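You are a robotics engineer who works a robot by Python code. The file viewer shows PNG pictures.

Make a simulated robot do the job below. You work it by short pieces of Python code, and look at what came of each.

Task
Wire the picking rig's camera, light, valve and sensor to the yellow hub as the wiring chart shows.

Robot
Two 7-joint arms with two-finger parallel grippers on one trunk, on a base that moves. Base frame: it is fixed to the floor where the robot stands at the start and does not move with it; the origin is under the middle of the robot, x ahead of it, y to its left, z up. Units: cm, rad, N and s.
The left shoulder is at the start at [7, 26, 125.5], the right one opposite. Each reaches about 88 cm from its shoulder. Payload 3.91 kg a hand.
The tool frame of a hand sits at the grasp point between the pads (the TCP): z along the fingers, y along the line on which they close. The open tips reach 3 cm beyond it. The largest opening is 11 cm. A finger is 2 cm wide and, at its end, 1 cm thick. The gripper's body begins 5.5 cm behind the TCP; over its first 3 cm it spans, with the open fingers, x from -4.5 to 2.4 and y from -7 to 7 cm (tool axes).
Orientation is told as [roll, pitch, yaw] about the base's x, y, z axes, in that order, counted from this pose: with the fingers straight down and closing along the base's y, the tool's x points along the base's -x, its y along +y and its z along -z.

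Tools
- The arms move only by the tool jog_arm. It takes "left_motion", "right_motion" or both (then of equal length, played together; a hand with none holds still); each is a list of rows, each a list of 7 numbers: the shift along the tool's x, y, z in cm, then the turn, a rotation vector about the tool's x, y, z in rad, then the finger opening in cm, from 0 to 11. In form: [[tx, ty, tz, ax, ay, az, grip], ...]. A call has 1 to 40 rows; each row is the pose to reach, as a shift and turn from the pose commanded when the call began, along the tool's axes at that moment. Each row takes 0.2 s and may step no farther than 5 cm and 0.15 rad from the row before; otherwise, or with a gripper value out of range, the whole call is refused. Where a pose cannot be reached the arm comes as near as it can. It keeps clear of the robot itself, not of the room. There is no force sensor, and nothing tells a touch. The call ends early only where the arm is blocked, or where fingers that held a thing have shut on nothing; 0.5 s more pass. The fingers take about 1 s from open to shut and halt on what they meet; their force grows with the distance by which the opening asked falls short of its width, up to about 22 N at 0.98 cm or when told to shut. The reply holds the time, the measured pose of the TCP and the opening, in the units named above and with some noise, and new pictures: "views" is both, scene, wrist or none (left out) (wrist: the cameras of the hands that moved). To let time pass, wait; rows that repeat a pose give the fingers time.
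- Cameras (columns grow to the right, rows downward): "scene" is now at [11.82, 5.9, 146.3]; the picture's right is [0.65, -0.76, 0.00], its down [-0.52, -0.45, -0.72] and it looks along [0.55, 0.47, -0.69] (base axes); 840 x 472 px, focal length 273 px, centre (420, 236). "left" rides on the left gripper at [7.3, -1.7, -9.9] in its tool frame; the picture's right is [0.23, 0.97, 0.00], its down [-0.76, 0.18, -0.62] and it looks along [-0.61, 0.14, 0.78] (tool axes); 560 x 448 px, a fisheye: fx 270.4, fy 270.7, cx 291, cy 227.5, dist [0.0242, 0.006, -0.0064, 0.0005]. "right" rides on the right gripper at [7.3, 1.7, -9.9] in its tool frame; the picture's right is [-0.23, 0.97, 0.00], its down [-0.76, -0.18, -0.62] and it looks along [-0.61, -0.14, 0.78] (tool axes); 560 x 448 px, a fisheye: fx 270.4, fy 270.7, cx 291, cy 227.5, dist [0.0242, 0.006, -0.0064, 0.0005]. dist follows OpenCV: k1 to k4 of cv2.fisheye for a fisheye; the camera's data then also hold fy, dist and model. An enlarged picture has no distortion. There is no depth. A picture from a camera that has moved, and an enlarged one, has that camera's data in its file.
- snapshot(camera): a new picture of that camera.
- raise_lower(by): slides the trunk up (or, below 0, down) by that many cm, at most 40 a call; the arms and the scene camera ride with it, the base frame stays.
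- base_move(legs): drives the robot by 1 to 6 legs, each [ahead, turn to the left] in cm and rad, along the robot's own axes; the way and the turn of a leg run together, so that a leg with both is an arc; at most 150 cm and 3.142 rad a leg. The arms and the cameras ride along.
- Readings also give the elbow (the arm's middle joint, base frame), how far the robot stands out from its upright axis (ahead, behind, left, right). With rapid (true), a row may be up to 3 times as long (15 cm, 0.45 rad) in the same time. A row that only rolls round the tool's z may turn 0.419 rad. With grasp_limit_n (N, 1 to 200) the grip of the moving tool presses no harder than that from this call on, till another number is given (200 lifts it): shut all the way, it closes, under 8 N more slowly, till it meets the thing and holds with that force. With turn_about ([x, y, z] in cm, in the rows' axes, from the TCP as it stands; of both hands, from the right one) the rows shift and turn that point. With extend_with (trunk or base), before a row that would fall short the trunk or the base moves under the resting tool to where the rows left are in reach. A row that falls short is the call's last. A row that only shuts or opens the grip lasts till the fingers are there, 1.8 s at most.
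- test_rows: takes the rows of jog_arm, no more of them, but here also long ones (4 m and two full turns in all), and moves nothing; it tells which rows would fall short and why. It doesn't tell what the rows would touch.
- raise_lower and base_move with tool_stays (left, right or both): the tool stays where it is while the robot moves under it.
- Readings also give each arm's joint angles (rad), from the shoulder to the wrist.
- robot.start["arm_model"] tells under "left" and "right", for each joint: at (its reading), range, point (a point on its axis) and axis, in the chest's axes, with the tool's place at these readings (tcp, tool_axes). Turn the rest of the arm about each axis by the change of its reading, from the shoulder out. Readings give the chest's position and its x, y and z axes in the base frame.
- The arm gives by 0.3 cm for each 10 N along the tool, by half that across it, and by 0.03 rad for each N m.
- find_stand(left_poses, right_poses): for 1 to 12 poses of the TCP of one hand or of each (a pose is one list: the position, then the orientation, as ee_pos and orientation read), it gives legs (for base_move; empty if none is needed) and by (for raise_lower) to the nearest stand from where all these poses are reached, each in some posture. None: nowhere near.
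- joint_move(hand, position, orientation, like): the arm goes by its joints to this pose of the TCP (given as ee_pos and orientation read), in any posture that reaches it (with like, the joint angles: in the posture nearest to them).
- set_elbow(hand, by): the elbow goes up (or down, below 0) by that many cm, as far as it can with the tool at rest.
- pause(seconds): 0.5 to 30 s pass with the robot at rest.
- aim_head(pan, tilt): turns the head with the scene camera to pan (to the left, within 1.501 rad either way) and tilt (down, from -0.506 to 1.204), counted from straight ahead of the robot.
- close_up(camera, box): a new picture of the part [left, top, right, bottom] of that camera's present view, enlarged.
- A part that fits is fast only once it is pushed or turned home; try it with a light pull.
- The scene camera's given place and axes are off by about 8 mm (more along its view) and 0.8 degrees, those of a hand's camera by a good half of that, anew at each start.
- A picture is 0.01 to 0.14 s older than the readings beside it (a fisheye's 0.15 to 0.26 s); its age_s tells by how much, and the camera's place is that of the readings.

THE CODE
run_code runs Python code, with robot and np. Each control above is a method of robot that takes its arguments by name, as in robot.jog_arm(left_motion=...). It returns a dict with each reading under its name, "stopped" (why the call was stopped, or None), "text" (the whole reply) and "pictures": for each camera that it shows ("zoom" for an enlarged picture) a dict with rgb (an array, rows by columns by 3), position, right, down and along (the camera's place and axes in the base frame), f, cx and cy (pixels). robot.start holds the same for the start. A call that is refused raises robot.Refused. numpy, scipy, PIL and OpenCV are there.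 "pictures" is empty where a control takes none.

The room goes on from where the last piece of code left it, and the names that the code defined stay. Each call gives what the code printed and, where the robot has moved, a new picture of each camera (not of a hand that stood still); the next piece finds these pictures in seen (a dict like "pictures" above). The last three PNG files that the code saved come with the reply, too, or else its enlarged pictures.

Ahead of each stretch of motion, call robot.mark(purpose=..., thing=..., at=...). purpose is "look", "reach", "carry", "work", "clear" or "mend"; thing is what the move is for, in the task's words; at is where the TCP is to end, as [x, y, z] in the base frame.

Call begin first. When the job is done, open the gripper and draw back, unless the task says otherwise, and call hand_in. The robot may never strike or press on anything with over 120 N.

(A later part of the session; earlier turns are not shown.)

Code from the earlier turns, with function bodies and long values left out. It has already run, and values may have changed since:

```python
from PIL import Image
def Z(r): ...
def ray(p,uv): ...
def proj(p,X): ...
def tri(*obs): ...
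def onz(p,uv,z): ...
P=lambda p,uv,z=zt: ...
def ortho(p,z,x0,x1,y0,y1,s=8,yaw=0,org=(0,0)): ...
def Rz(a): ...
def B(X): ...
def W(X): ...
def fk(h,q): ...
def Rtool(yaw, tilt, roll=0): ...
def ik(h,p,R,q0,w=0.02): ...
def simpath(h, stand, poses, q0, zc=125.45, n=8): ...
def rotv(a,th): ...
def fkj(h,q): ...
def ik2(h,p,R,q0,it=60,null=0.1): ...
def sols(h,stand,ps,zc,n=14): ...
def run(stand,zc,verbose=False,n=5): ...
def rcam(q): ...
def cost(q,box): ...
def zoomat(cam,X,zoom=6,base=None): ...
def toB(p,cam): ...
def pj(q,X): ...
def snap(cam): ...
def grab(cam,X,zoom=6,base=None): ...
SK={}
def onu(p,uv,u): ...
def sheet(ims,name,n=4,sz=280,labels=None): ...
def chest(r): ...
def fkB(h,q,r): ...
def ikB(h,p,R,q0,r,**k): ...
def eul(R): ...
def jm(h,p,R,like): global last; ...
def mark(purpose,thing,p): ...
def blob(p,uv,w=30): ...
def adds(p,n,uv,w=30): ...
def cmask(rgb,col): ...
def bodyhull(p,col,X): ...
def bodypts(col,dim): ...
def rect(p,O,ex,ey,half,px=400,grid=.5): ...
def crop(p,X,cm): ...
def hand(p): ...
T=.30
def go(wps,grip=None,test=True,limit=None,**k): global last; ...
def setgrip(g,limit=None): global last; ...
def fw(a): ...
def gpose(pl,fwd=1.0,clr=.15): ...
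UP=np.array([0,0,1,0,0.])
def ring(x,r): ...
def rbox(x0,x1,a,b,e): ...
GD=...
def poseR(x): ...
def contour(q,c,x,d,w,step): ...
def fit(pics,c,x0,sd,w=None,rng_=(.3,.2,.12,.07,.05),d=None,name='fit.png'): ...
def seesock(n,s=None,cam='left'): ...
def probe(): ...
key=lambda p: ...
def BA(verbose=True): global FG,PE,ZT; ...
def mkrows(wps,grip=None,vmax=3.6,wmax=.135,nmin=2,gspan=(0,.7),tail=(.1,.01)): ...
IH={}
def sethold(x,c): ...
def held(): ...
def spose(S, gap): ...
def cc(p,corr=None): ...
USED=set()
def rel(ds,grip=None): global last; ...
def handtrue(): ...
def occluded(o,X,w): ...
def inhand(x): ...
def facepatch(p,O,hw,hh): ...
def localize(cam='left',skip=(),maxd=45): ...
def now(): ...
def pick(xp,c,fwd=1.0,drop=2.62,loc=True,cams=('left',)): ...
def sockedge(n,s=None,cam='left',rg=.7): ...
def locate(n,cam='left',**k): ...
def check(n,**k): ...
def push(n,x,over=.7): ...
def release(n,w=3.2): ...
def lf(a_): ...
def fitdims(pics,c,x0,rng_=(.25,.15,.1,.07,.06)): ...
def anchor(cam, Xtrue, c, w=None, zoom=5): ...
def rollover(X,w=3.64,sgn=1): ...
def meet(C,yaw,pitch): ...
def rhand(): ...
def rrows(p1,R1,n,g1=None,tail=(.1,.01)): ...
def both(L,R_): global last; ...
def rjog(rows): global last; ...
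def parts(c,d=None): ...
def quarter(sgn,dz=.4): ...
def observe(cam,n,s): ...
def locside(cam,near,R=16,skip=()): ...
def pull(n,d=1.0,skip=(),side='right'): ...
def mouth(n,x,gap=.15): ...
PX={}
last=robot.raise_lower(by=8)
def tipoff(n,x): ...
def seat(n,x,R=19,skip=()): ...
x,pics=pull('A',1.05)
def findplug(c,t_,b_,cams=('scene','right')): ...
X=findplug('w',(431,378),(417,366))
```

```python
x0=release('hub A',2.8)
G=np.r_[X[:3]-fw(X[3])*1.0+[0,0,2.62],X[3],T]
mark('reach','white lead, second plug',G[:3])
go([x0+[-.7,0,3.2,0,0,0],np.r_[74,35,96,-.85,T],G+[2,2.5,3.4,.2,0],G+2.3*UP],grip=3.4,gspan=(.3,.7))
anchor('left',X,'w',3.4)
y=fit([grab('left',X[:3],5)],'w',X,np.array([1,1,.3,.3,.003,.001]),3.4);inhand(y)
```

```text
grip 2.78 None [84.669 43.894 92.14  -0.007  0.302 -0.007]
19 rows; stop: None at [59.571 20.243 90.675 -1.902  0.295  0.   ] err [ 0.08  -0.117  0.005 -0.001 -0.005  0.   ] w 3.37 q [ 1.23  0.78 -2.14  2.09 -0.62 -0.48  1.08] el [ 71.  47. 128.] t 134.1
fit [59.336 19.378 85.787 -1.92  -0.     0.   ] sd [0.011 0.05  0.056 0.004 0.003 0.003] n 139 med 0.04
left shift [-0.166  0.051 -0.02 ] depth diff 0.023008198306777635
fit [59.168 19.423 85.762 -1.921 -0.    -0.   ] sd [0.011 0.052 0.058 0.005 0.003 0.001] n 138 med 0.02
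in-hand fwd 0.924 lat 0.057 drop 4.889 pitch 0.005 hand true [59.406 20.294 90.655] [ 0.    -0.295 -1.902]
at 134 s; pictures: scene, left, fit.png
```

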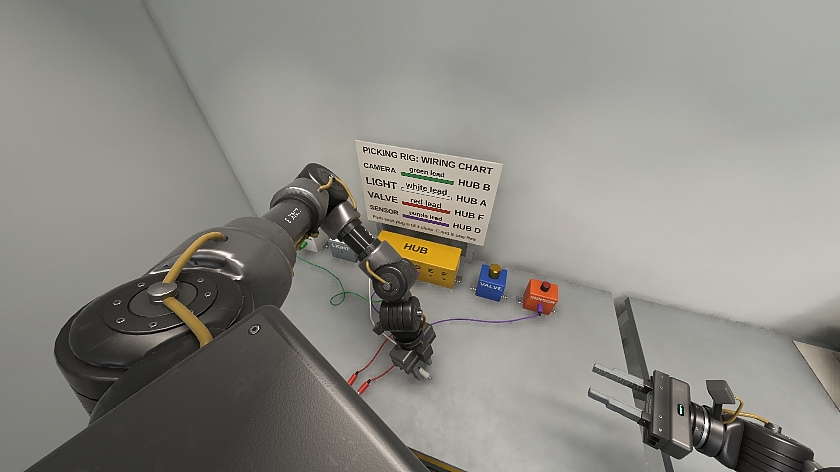

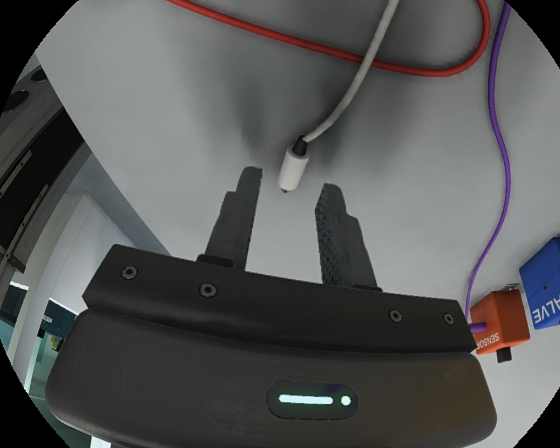

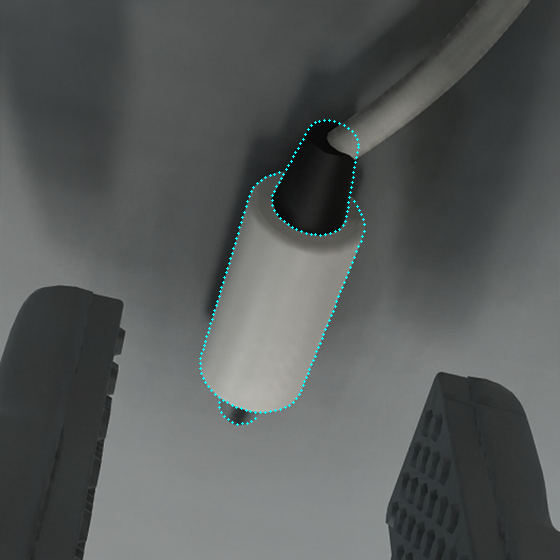

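```python
X[3]=y[3];x=pick(X.copy(),'w',fwd=1.0,drop=2.58,loc=False)
assert 1.1<last['left_gripper_width']<1.45
tg=spose(SK['light'],1.65);x0=now()[2]
mark('carry','white lead, second plug to the light',spose(SK['light'],0)[:3])
go([x0+[2,3,5,.1,0,0],[70,41,98.5,-.9,T],tg+[-2.6,-1.2,1,-.05,0,0],tg],vmax=3.2)
sockedge.__defaults__=(None,'left',.45)
locate('light');locside('right','light',R=22,skip=('light',));x,pics=check('light')
Image.fromarray(grab('scene',[68,40,86],3.8)['rgb']).save('b.png')
```

```text
5 rows; stop: None at [59.576 20.283 88.355 -1.921  0.3   -0.01 ] err [ 0.066 -0.07   0.025  0.     0.    -0.01 ] w 3.37 q [ 1.18  0.77 -2.14  2.02 -0.57 -0.44  1.  ] el [ 70.  46. 127.] t 135.4
grip 1.25 None [59.596 20.285 88.334 -1.921  0.3   -0.01 ]
fit [59.249 19.483 85.73  -1.924 -0.001 -0.   ] sd [0.016 0.073 0.065 0.007 0.01  0.001] n 95 med 0.37
in-hand fwd 0.874 lat -0.023 drop 2.604 pitch -0.001 hand true [59.596 20.285 88.334] [-0.01  -0.3   -1.921]
in hand [-0.065 -0.023  2.746] [-0.955  0.     0.296]
21 rows; stop: None at [83.58  58.923 91.954 -0.     0.305 -0.018] err [-0.183  0.174 -0.173  0.004  0.004 -0.008] w 1.25 q [ 1.27  1.34 -2.12  1.38 -0.45 -0.06  2.06] el [ 60.  63. 135.] t 140.6
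loc left tA:0.4 tB:0.3 shift [0.129 0.064 0.07 ] rot [ 0. -0.  0.]
sock light offset [-0.421 -0.338] score 2.3
locate res [0.9 2.6 1.9] shift [ 0.584 -0.289  0.037] rot [ 0.004 -0.001 -0.003]
side right tA:0.2 tB:1.2 tlight0:0.5 tlight1:0.4 tlight2:0.1 shift [ 0.011 -0.059 -0.022] rot [ 0.003 -0.    -0.001]
fit [85.087 58.552 89.403 -0.015  0.008 -0.003] sd [0.036 0.012 0.034 0.007 0.009 0.001] n 120 med 0.4
fit-held [ 0.01  -0.012 -0.01  -0.006  0.002  0.   ]
tip-sock [-0.262 -0.156 -0.103] front-sock [-1.202 -0.142 -0.11 ]
in-hand fwd 0.884 lat -0.034 drop 2.614 pitch 0.001 hand true [84.187 58.627 92.011] [-0.013 -0.306 -0.005]
at 141 s; pictures: scene, left, fit.png, b.png
```

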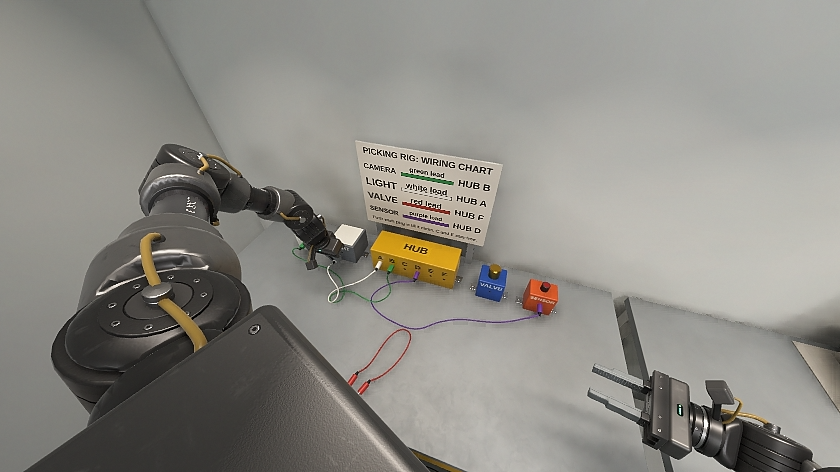

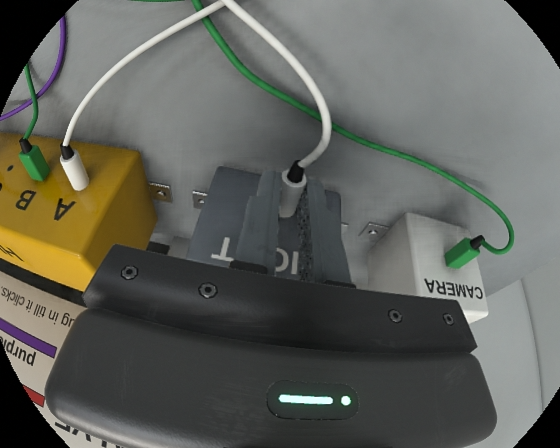

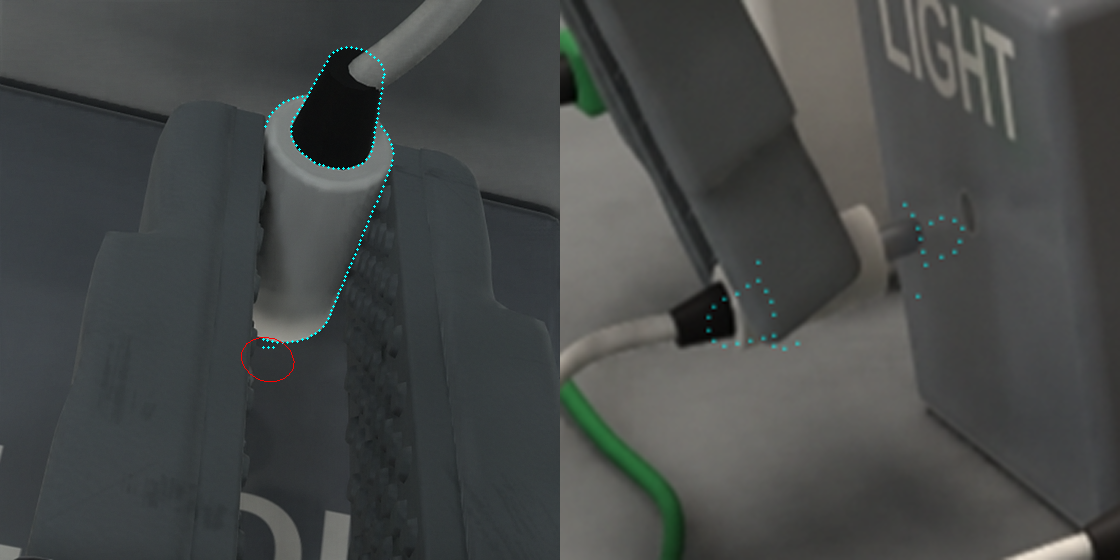

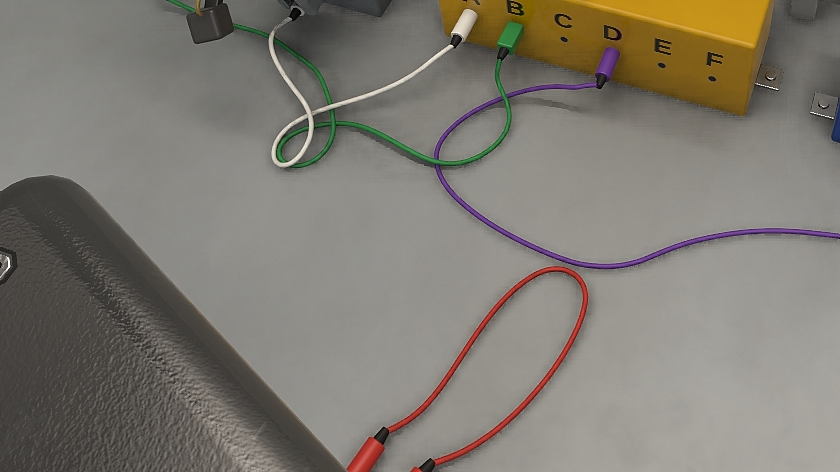

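```python
localize();locside('scene','light',R=18,skip=('light',));x,pics=check('light',cams=('left','right','scene'));Image.open('fit.png').save('m.png')
e=tipoff('light',x);assert e[0]<-.5 and abs(e[1])<.5
sethold(x,'w');mouth('light',x,.22);sockedge.__defaults__=(None,'left',.3)
locate('light');locside('right','light',R=22,skip=('light',));x,pics=check('light')
```

```text
loc left tA:0.4 tB:0.3 shift [0.13  0.064 0.07 ] rot [ 0. -0.  0.]
side scene tA:0.0 shift [-0.003 -0.002 -0.003] rot [-0.  0. -0.]
fit [84.49  58.884 89.533 -0.013 -0.001 -0.007] sd [0.021 0.011 0.02  0.007 0.008 0.001] n 178 med 0.61
fit-held [-0.118 -0.032  0.105 -0.008 -0.005 -0.   ]
tip-sock [-0.859  0.181  0.008] front-sock [-1.799  0.193  0.009]
in-hand fwd 0.756 lat -0.057 drop 2.499 pitch -0.006 hand true [83.721 58.988 92.027] [-0.018 -0.305 -0.   ]
in hand [ 0.016 -0.057  2.611] [-0.953 -0.008  0.301]
rel None moved [ 0.493 -0.227  0.136  0.     0.001 -0.001] w 1.25 t 141.7
loc left tA:0.1 tB:0.5 shift [ 0.003  0.059 -0.164] rot [0.001 0.    0.   ]
sock light offset [0.165 0.054] score 6.3
locate res [0.2 0.7 0.4] shift [-0.144  0.203 -0.104] rot [0.    0.001 0.001]
side right tA:0.3 tB:1.2 tlight0:0.7 tlight1:0.3 tlight2:0.3 shift [ 0.017 -0.073 -0.032] rot [ 0.003 -0.    -0.001]
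fit [84.96  58.887 89.454 -0.011  0.009 -0.007] sd [0.021 0.011 0.02  0.007 0.009 0.001] n 152 med 0.44
fit-held [ 0.126  0.018 -0.106  0.001  0.009  0.   ]
tip-sock [-0.389  0.188 -0.05 ] front-sock [-1.329  0.198 -0.058]
in-hand fwd 0.881 lat -0.037 drop 2.606 pitch 0.003 hand true [84.065 58.973 92.053] [-0.018 -0.306  0.001]
at 142 s; pictures: scene, left, m.png, fit.png
```

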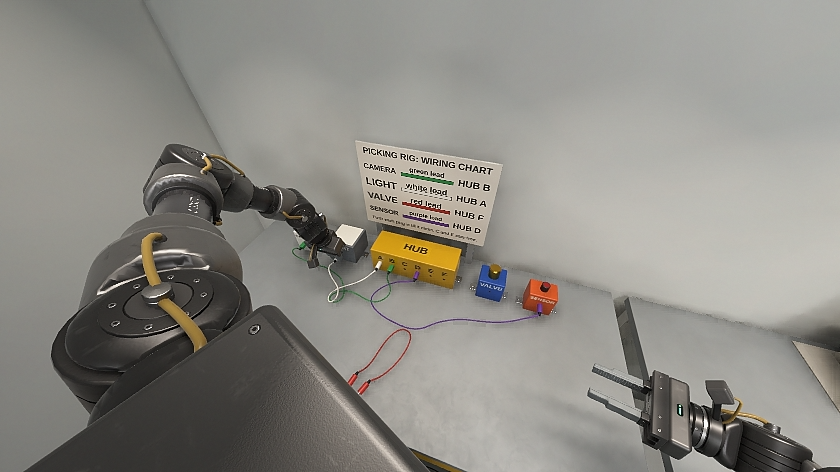

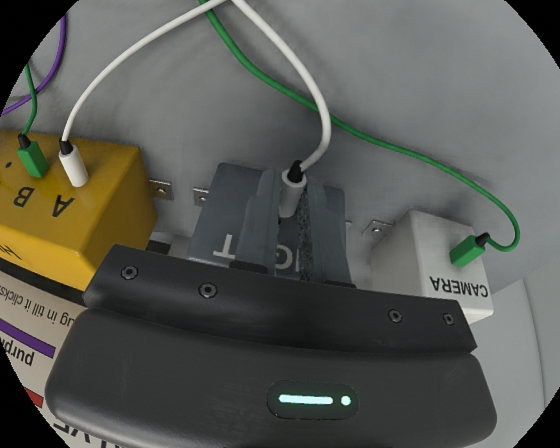

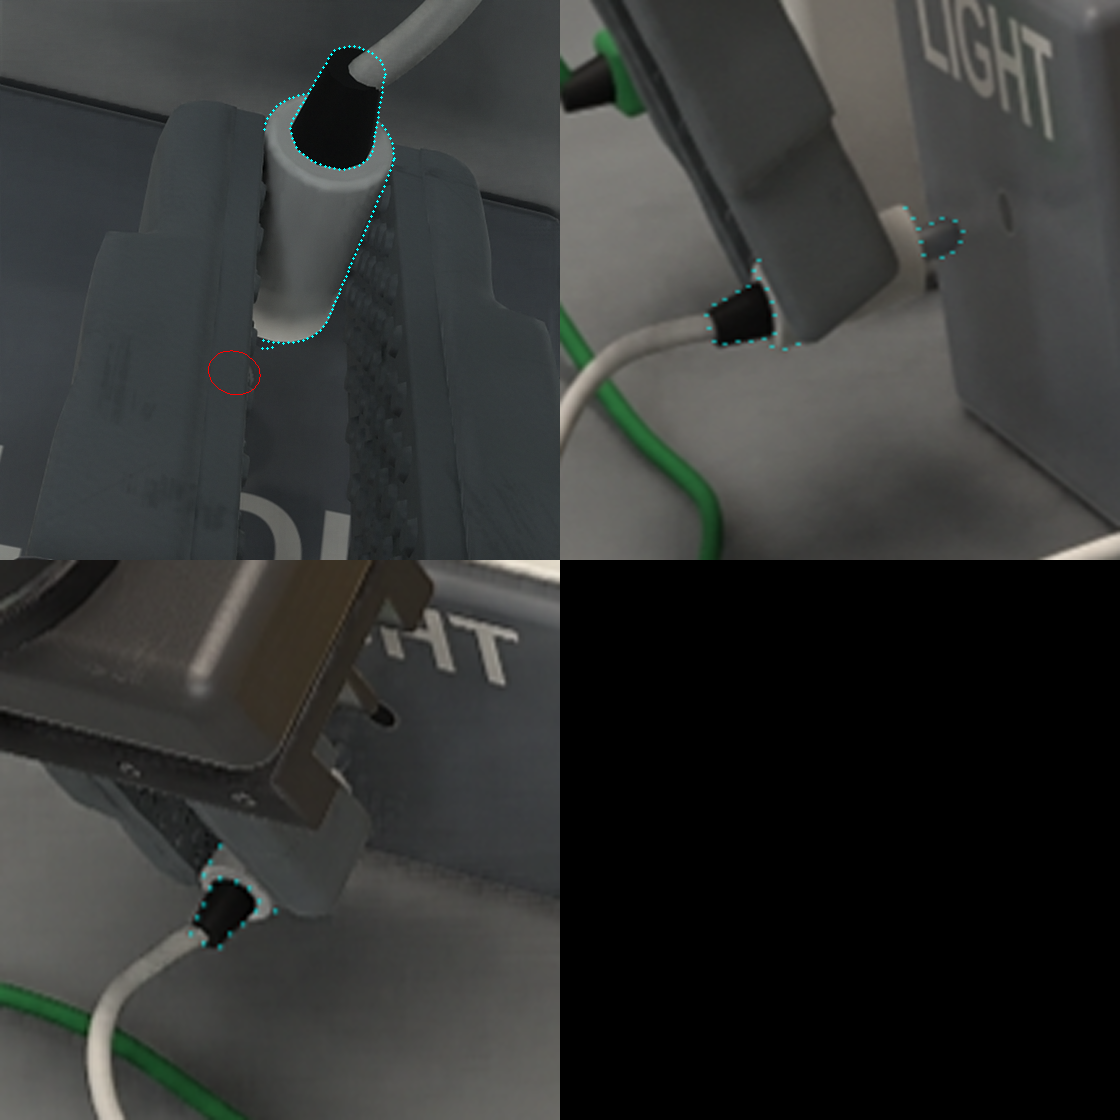

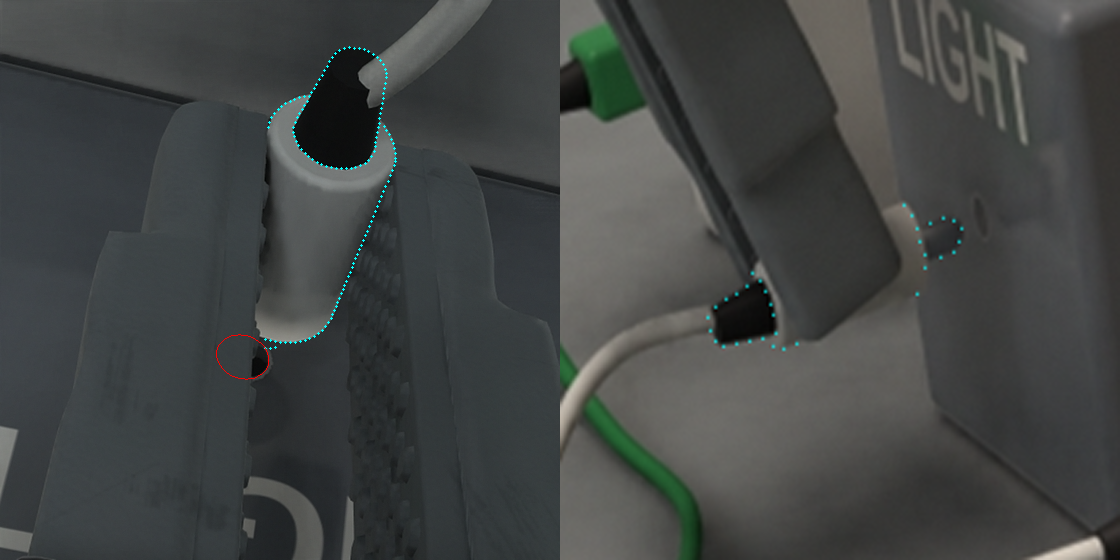

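```python
x=seat('light',x,R=22)
```

```text
in hand [-0.072 -0.037  2.75 ] [-0.956 -0.007  0.293]
rel None moved [ 0.293 -0.486  0.131 -0.003  0.001  0.001] w 1.25 t 142.6
loc left tA:0.3 tB:0.2 shift [ 0.201  0.153 -0.037] rot [ 0.    -0.     0.001]
sock light offset [0.165 0.053] score 6.5
locate res [0.2 0.6 0.5] shift [0.051 0.292 0.026] rot [ 0.    -0.     0.001]
side right tA:0.3 tB:1.3 tlight0:0.6 tlight1:0.4 tlight2:0.3 shift [ 0.011 -0.073 -0.033] rot [ 0.003  0.    -0.001]
fit [85.292 58.706 89.619 -0.012  0.007 -0.007] sd [0.021 0.011 0.02  0.007 0.008 0.001] n 153 med 0.57
fit-held [-0.012 -0.002  0.007  0.001 -0.002  0.   ]
tip-sock [-0.057  0.004  0.112] front-sock [-0.997  0.016  0.105]
in-hand fwd 0.869 lat -0.039 drop 2.598 pitch 0.001 hand true [84.407 58.793 92.211] [-0.017 -0.306 -0.001]
in hand [-0.063 -0.039  2.739] [-0.956 -0.006  0.295]
rel None moved [ 0.966 -0.303 -0.064 -0.003 -0.018  0.002] w 1.25 t 144.7
loc left tA:1.1 tB:1.3 tcamera0:0.8 tcamera1:0.2 tcamera2:0.5 shift [0.044 0.274 0.033] rot [ 0.001 -0.     0.002]
side right tA:0.5 tB:1.4 tlight2:0.7 shift [ 0.04  -0.05  -0.016] rot [ 0.002 -0.    -0.002]
fit [86.333 58.728 89.487 -0.007  0.03  -0.005] sd [0.022 0.014 0.023 0.008 0.01  0.001] n 122 med 0.57
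fit-held [ 0.08   0.02  -0.086  0.006  0.041 -0.   ]
tip-sock [0.983 0.039 0.034] front-sock [0.043 0.046 0.005]
in-hand fwd 0.950 lat -0.017 drop 2.683 pitch 0.042 hand true [85.415 58.791 92.181] [-0.015 -0.288 -0.003]
at 145 s; pictures: scene, left, m.png, fit.png
```

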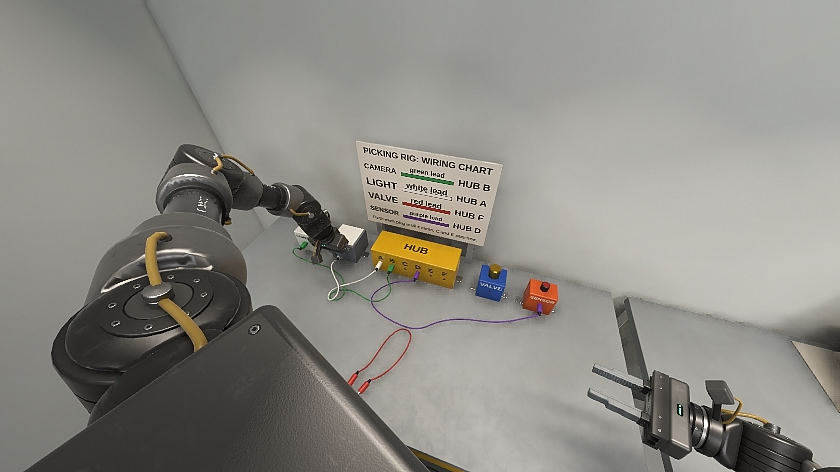

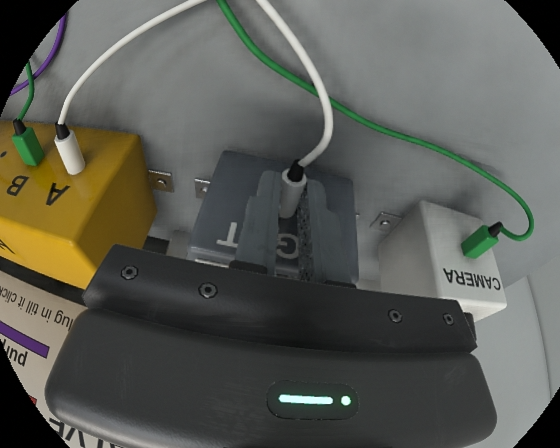

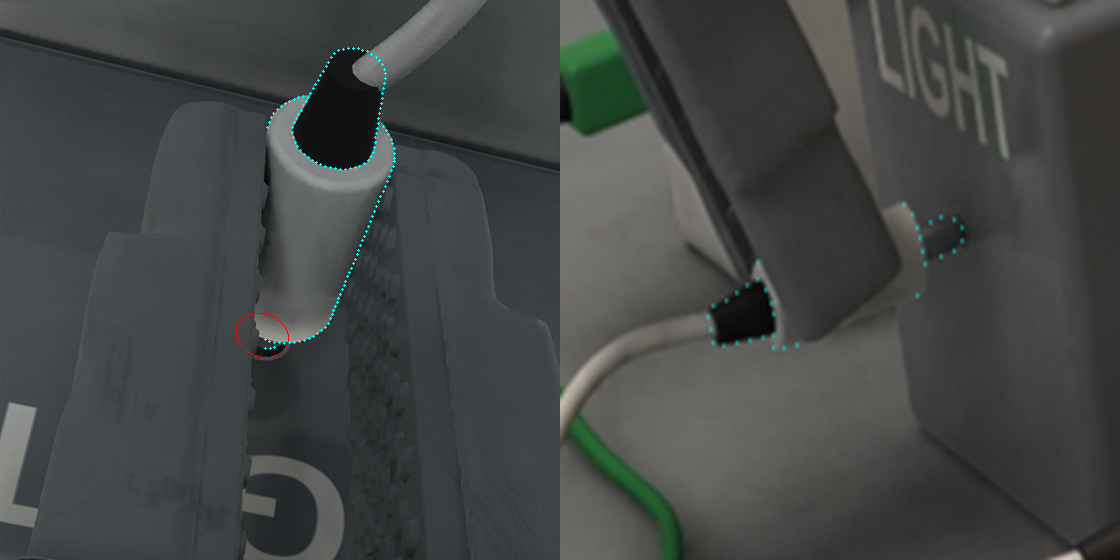

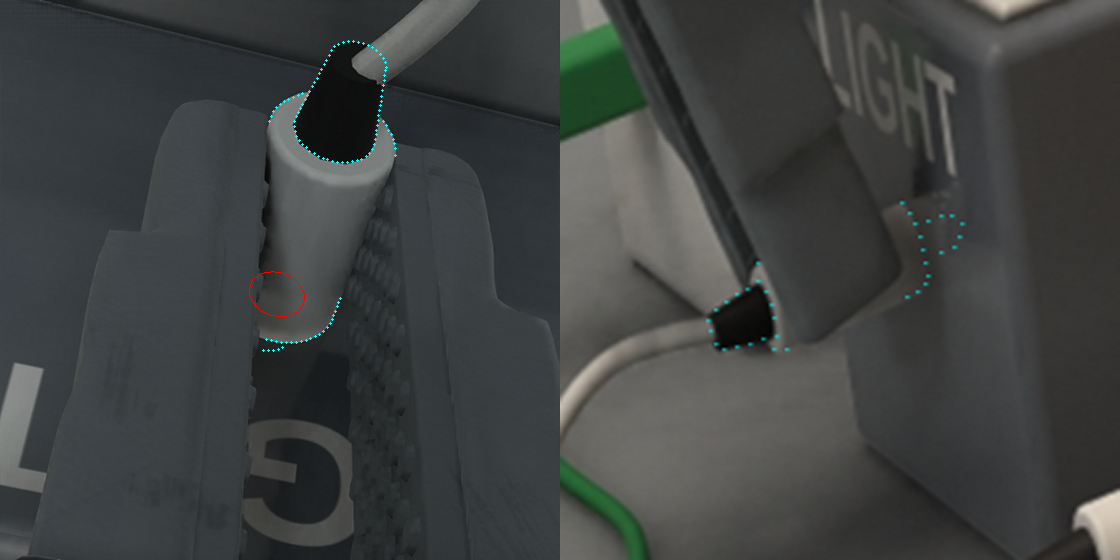

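```python
sethold(x,'w');x,pics=pull('light',1.08)
locside('scene','F',R=25);locside('right','F',R=25)
for n in('r1','r2'):
    PX[n]=fit([grab(k,PX[n][:3]) for k in('scene','right')],'r',PX[n],np.array([1,1,.03,.3,.005,1e-3]),None,rng_=(.7,.5,.3,.2,.12),name=f'f{n}.png')
X=PX['r1'].copy();X[2]=85.75;X[3]-=2*np.pi
G=np.r_[X[:3]-fw(X[3])*1.0+[0,0,2.62],X[3],T];x0=now()[2]
wp=[x0+[-.7,0,3.2,0,0,0],np.r_[68,44,97,-1.7,T],G+[2,1.5,3.2,.3,0],G+2.3*UP]
rows,_=mkrows(wp+[G]);print(len(rows),robot.test_rows(left_motion=rows)['text'])
```

```text
in hand [-0.115 -0.017  2.844] [-0.967 -0.     0.255]
rel None moved [ 0.005 -0.232  0.021  0.003  0.021  0.004] w 1.25 t 145.7
loc left tA:0.2 tcamera0:0.2 tcamera1:0.1 tcamera2:0.1 shift [-0.042  0.125 -0.047] rot [-0.     0.     0.001]
side right tA:0.5 tlight2:0.5 shift [ 0.028 -0.012  0.039] rot [ 0.003 -0.001 -0.001]
fit [86.266 58.63  89.557 -0.002  0.031 -0.001] sd [0.022 0.011 0.022 0.007 0.009 0.001] n 142 med 0.38
fit-held [-0.084 -0.011  0.079 -0.    -0.02   0.   ]
tip-sock [ 0.916 -0.049  0.105] front-sock [-0.023 -0.046  0.076]
in-hand fwd 0.867 lat -0.029 drop 2.604 pitch 0.022 hand true [85.376 58.689 92.153] [-0.011 -0.309  0.001]
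side scene C:0.2 E:0.1 F:0.2 valve:0.4 tA:0.1 tB:0.2 tC:0.1 tD:0.2 tE:0.2 tF:0.4 tvalve0:0.2 tvalve1:0.1 tvalve2:0.1 shift [ 0.026  0.001 -0.035] rot [-0.     0.     0.001]
side right C:1.6 E:1.2 F:0.7 valve:2.0 tA:0.9 tB:0.6 tC:0.8 tD:0.8 tE:1.0 tF:0.7 tvalve0:0.8 tvalve1:0.6 tvalve2:0.5 shift [-0.032 -0.039  0.041] rot [ 0.002 -0.001 -0.002]
fit [51.075 32.812 85.817  2.784 -0.001  0.   ] sd [0.014 0.018 0.016 0.011 0.005 0.001] n 210 med 0.53
fit [51.871 36.396 85.812  2.928 -0.003 -0.   ] sd [0.017 0.02  0.016 0.013 0.005 0.001] n 196 med 0.59
32 left hand would fall short: row 26, 27, 28, 29, 30, 31, 32 (row 26: joint 3, 7 at its end (1 is at the shoulder); short by 0.8 cm and 3.054 rad; another posture of the arm reaches the last pose; with extend_with the robot looks for a place from which the rows are in reach)
at 146 s; pictures: scene, fit.png, fr1.png, fr2.png
```

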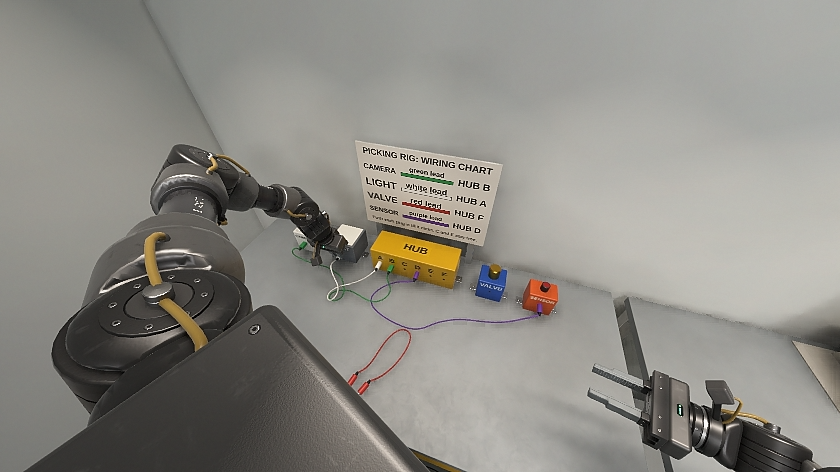

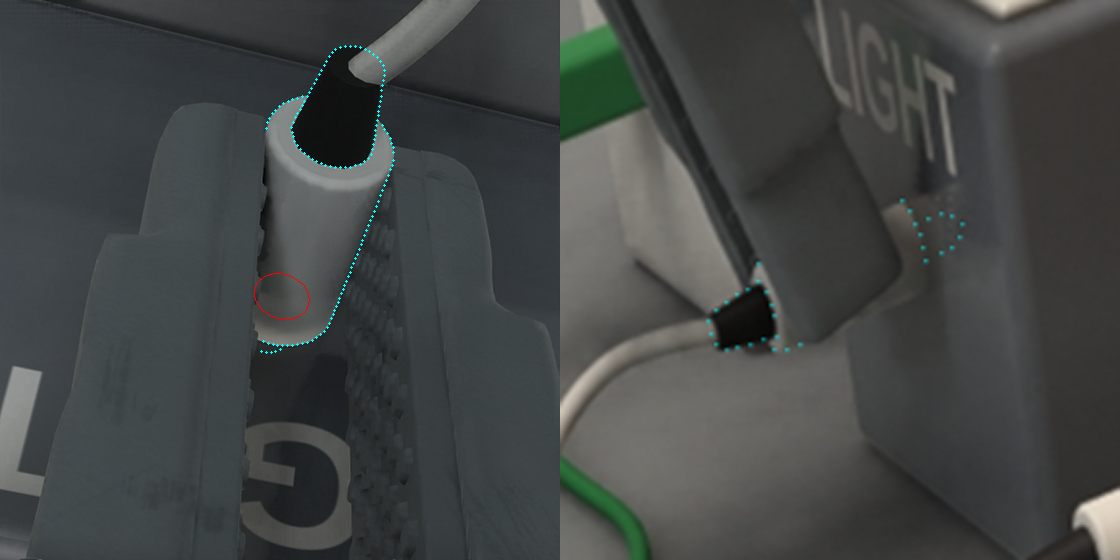

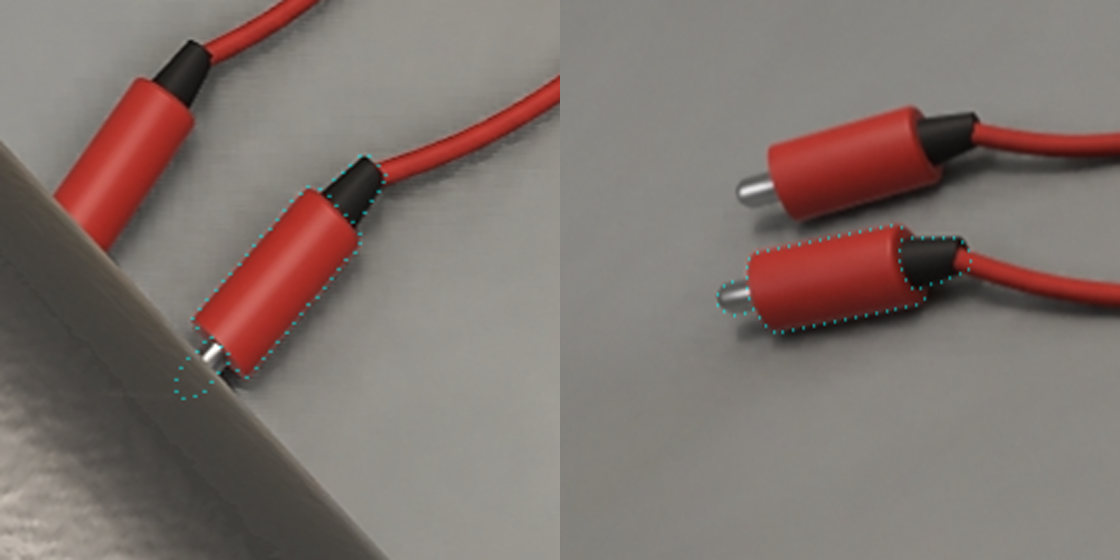

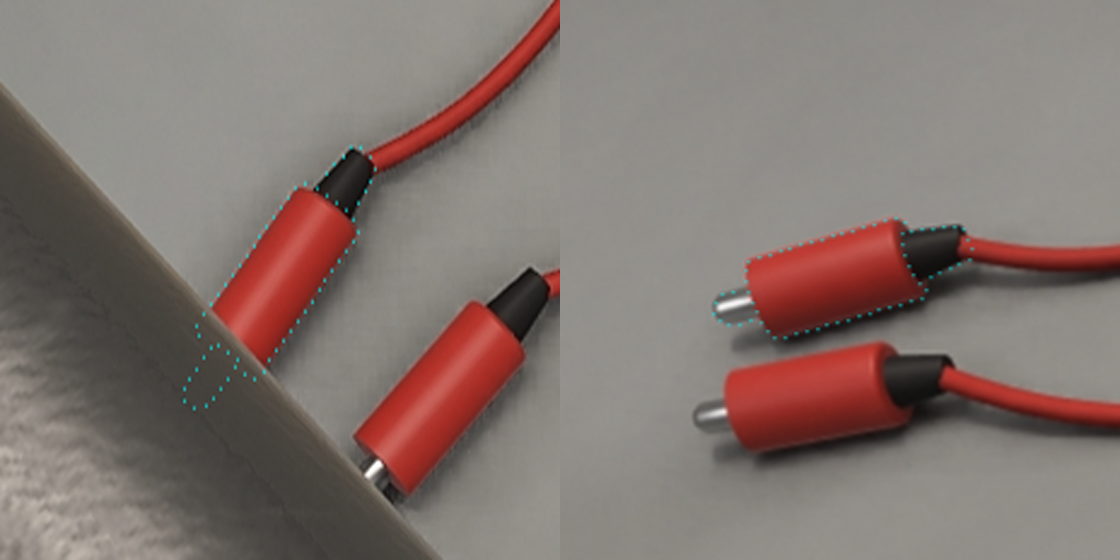

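```python
_mk=mkrows
def mkrows(*a_,**k):
    rows,tg=_mk(*a_,**k);prev=np.zeros(3)
    for r in rows:
        v=np.array(r[3:6]);n=np.linalg.norm(v)
        if n>1:
            alt=v*(1-2*np.pi/n)
            if np.linalg.norm(alt-prev)<np.linalg.norm(v-prev): v=alt
        r[3:6]=[float(q) for q in v];prev=v
    return rows,tg
rows,_=mkrows(wp+[G]);tr=robot.test_rows(left_motion=rows)['text'];print(len(rows),tr,np.linalg.norm(np.diff(np.array(rows)[:,3:6],axis=0),axis=1).max())
assert 'every row' in tr
x0=release('the light',3.0)
mark('reach','red lead, first plug',G[:3])
go([x0+[-.7,0,3.2,0,0,0]]+wp[1:],grip=2.6,gspan=(.3,.4))
anchor('left',X,'r',2.6)
y=fit([grab('left',X[:3],5)],'r',X,np.array([1,1,.3,.3,.003,.001]),2.6);inhand(y)
```

```text
32 every row is in reach 0.13273558957240814
grip 3.03 None [85.112 58.426 92.102  0.001  0.301 -0.014]
31 rows; stop: None at [52.069 32.577 90.634  2.782  0.294  0.003] err [ 0.057  0.115 -0.036 -0.002 -0.006  0.003] w 2.71 q [ 1.19  0.81 -2.19  2.2  -1.   -0.43 -0.26] el [ 70.  48. 128.] t 152.7
fit [51.362 32.71  85.848 -3.51  -0.     0.   ] sd [0.05  0.011 0.057 0.004 0.003 0.003] n 139 med 0.33
left shift [-0.104  0.067  0.105] depth diff 0.27496528566261036
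fit [51.269 32.774 85.967 -3.511  0.     0.   ] sd [0.05  0.011 0.057 0.004 0.003 0.001] n 140 med 0.38
in-hand fwd 0.727 lat 0.106 drop 4.768 pitch 0.006 hand true [51.964 32.643 90.739] [ 0.003 -0.294  2.782]
at 153 s; pictures: scene, left, fit.png
```

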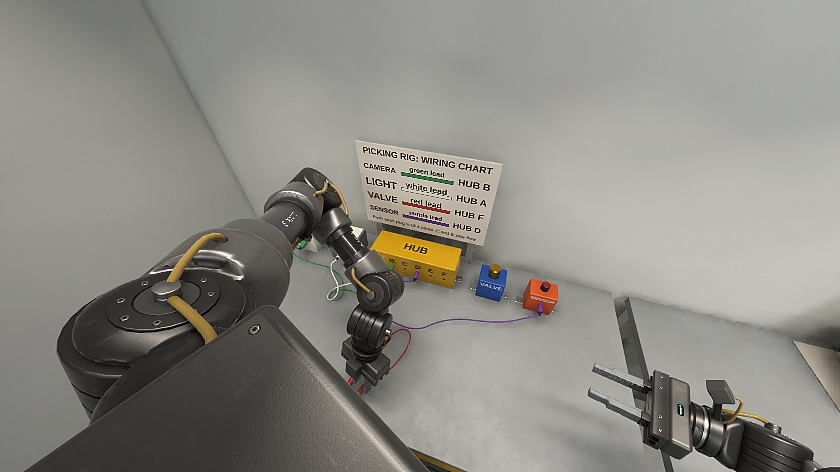

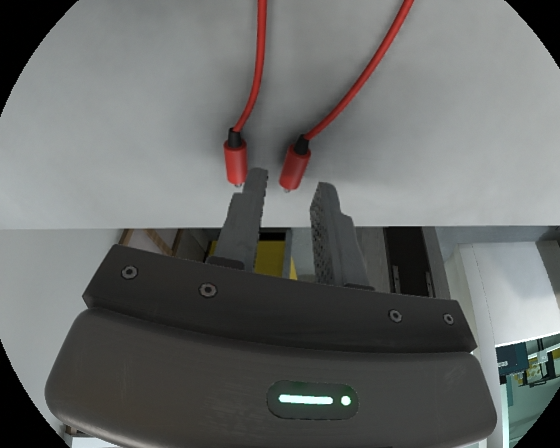

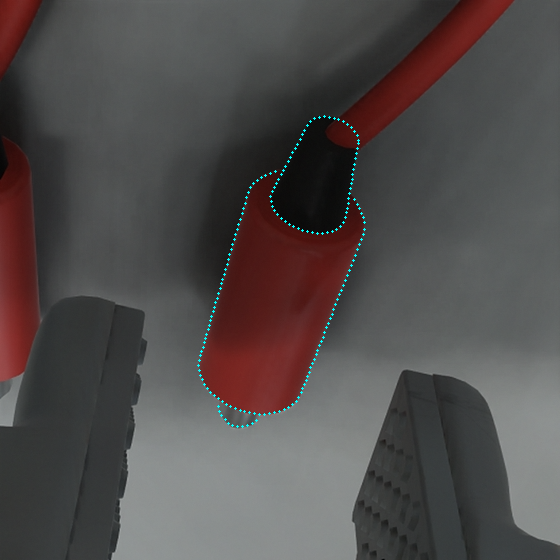

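```python
Xp=.4*X+.6*y;Xp[3]=y[3];Xp[:3]+=lf(y[3])*.06
x=pick(Xp,'r',fwd=1.0,drop=2.62,loc=False)
assert 1.1<last['left_gripper_width']<1.45
tg=spose(SK['F'],1.65);x0=now()[2];x0[3]-=2*np.pi
wp=[x0+[1.5,-1,4.5,.1,0,0],[66,23,96,-2.0,T,0],tg+[-3,-.2,.8,-.15,0,0],tg]
rows,_=mkrows(wp+[tg+[2.5,0,0,0,0,0]]);print(len(rows),robot.test_rows(left_motion=rows)['text'])
```

```text
5 rows; stop: None at [51.869 32.226 88.247  2.776  0.302 -0.005] err [-0.233 -0.147 -0.253  0.003  0.002 -0.005] w 2.71 q [ 1.14  0.78 -2.19  2.12 -0.98 -0.43 -0.31] el [ 69.  47. 126.] t 154.1
grip 1.27 None [52.039 32.214 88.241  2.777  0.301 -0.006]
fit [51.375 32.524 85.796 -3.515 -0.004  0.   ] sd [0.07  0.016 0.063 0.007 0.011 0.001] n 95 med 0.35
in-hand fwd 0.728 lat -0.037 drop 2.445 pitch -0.005 hand true [52.039 32.214 88.241] [-0.006 -0.301  2.777]
in hand [ 0.027 -0.037  2.551] [-0.954 -0.007  0.3  ]
32 every row is in reach
at 155 s; pictures: scene, left, fit.png
```

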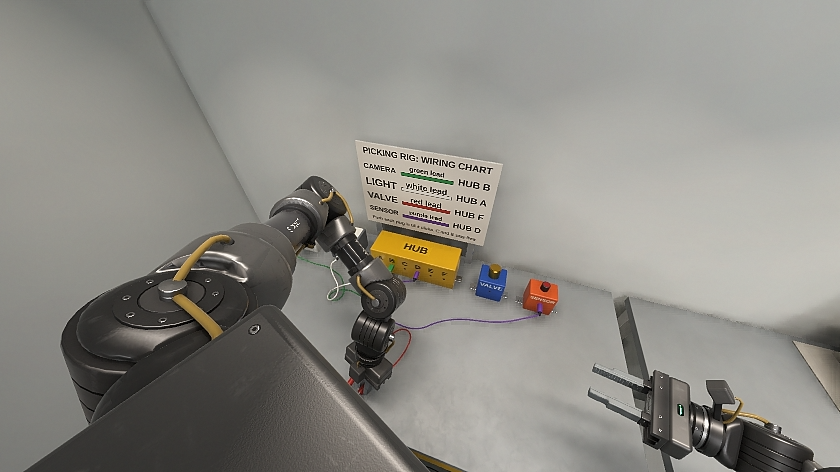

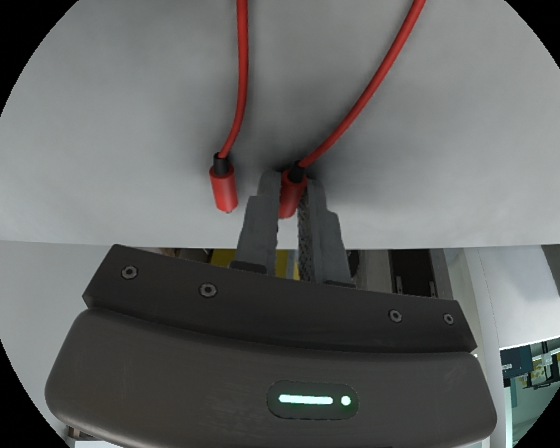

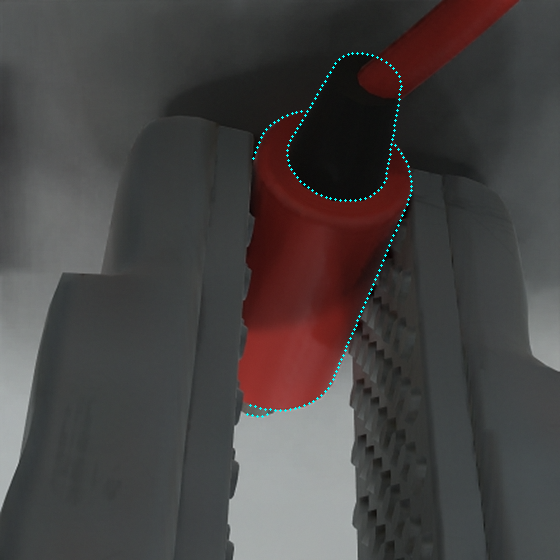

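```python
mark('carry','red lead, first plug to hub F',spose(SK['F'],0)[:3])
go(wp)
sockedge.__defaults__=(None,'left',.35)
_se=sockedge
def sockedge2(n,s=None,cam='left'): return _se(n,s,cam)
localize(skip=('F',));locside('right','F',R=19,skip=('F',));x,pics=check('F');sockedge('F')
Image.fromarray(grab('scene',[66,28,86],3.8)['rgb']).save('b.png')
```

```text
31 rows; stop: None at [83.764 21.388 91.936 -0.005  0.304 -0.007] err [ 0.147 -0.057 -0.067 -0.007 -0.001 -0.   ] w 1.27 q [ 1.19  0.7  -1.74  1.54 -1.01 -0.55  2.71] el [ 72.  43. 128.] t 161.4
loc left C:1.5 valve:1.4 tA:1.9 tvalve1:1.1 tvalve2:1.2 shift [-0.071  0.122  0.004] rot [-0.    -0.     0.002]
side right valve:1.4 tF:0.7 tvalve0:0.6 tvalve1:0.4 tvalve2:0.5 shift [ 0.007 -0.06   0.057] rot [ 0.002 -0.001 -0.001]
fit [84.457 21.477 89.46  -0.009 -0.004 -0.001] sd [0.018 0.01  0.017 0.007 0.007 0.001] n 165 med 0.4
fit-held [ 0.029  0.002 -0.038  0.003 -0.003 -0.   ]
tip-sock [-0.611  0.082 -0.112] front-sock [-1.551  0.091 -0.108]
in-hand fwd 0.758 lat -0.035 drop 2.484 pitch -0.008 hand true [83.69  21.532 91.94 ] [-0.007 -0.304 -0.003]
sock F offset [ 0.002 -0.003] score 17.2
at 162 s; pictures: scene, left, fit.png, b.png
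```

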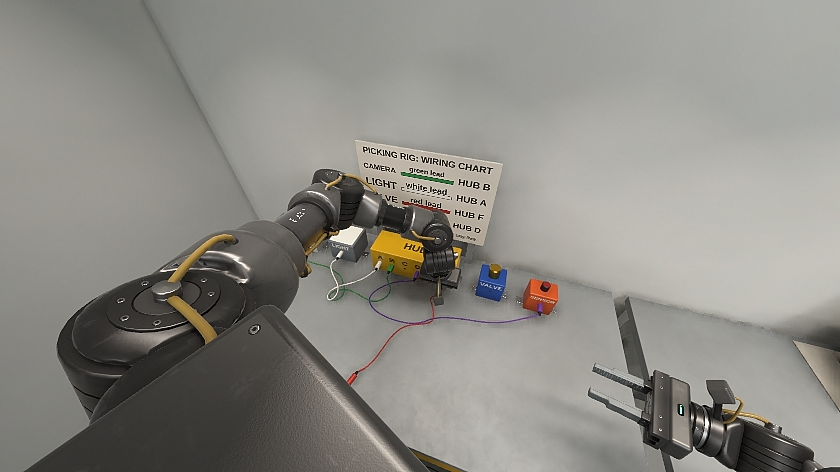

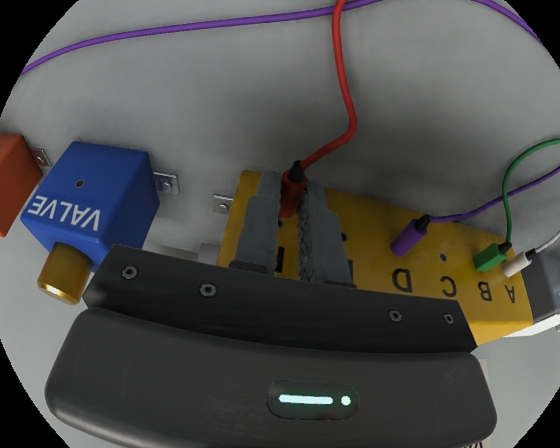

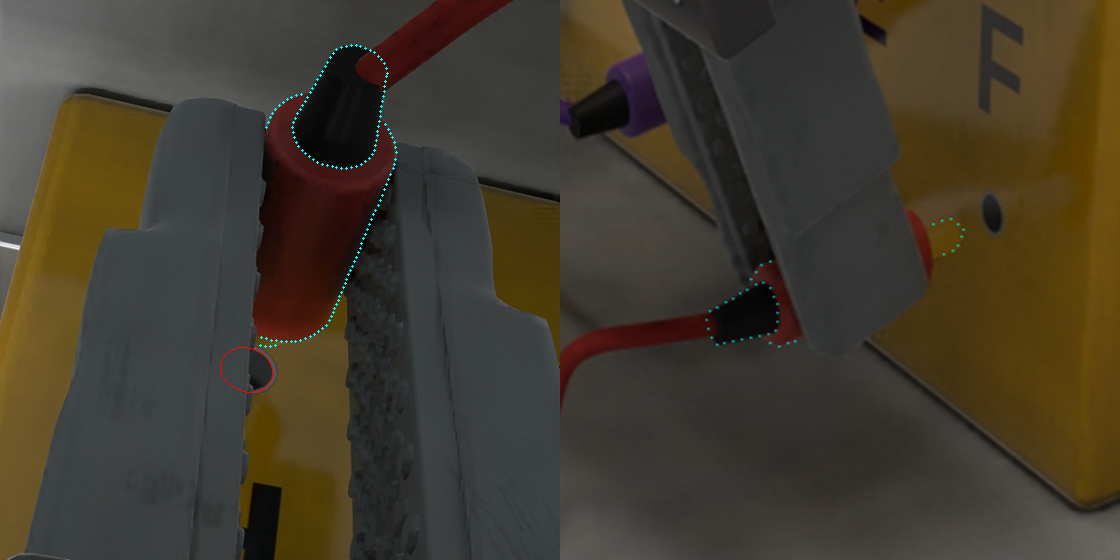

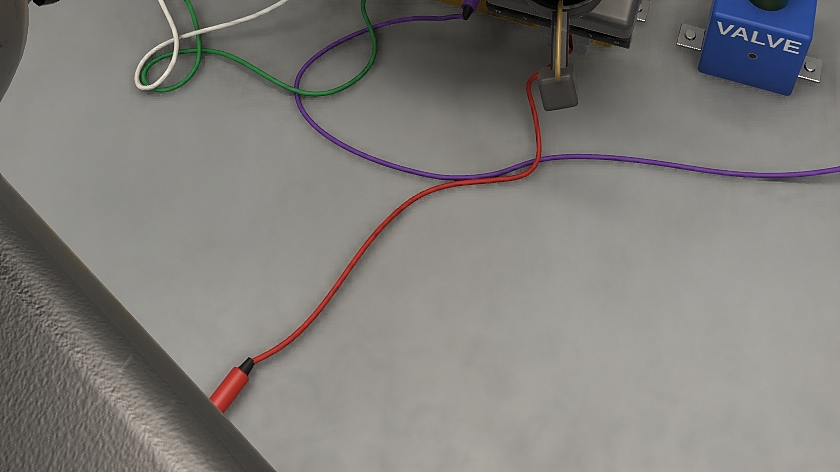

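```python
x=seat('F',x)
```

```text
in hand [ 0.01  -0.035  2.597] [-0.953 -0.004  0.303]
rel None moved [ 0.475 -0.166  0.076  0.006 -0.002 -0.001] w 1.27 t 162.6
loc left C:1.8 valve:1.6 tA:1.9 tB:0.7 tvalve1:1.2 tvalve2:1.0 shift [-0.036  0.136  0.074] rot [ 0.001 -0.     0.002]
sock F offset [-0.013 -0.027] score 10.4
locate res [0.5 1.  1.1 0.9 0.5 0.4 0.2] shift [-0.029  0.124  0.086] rot [ 0.001 -0.     0.003]
side right valve:1.8 tF:0.5 tvalve0:0.7 tvalve1:0.4 tvalve2:0.4 shift [ 0.012 -0.041  0.054] rot [ 0.001 -0.001 -0.001]
fit [84.914 21.477 89.609 -0.002 -0.003 -0.001] sd [0.018 0.01  0.017 0.006 0.007 0.001] n 164 med 0.4
fit-held [ 0.016  0.003 -0.018 -0.001  0.003 -0.   ]
tip-sock [-0.154  0.1    0.04 ] front-sock [-1.094  0.102  0.043]
in-hand fwd 0.773 lat -0.032 drop 2.502 pitch -0.006 hand true [84.134 21.522 92.108] [-0.007 -0.302  0.006]
in hand [ 0.001 -0.032  2.619] [-0.954 -0.005  0.301]
rel None moved [ 1.12  -0.163 -0.025 -0.007 -0.018  0.   ] w 1.27 t 165.0
loc left C:2.6 valve:2.5 tA:2.0 tB:0.5 tC:0.9 tD:0.5 tvalve0:0.9 tvalve1:0.9 tvalve2:0.5 shift [0.017 0.046 0.024] rot [ 0.002 -0.     0.002]
side right C:0.7 valve:1.2 tvalve0:0.4 tvalve1:0.8 tvalve2:0.7 shift [-0.009  0.119  0.012] rot [ 0.001 -0.    -0.002]
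fit [86.04  21.398 89.56  -0.005  0.007  0.001] sd [0.018 0.01  0.018 0.006 0.008 0.001] n 163 med 0.39
fit-held [ 0.033  0.008 -0.042  0.002  0.027 -0.   ]
tip-sock [0.973 0.013 0.014] front-sock [0.033 0.018 0.008]
in-hand fwd 0.807 lat -0.023 drop 2.543 pitch 0.022 hand true [85.272 21.434 92.115] [-0.005 -0.285 -0.001]
at 165 s; pictures: scene, left, m.png, fit.png
```

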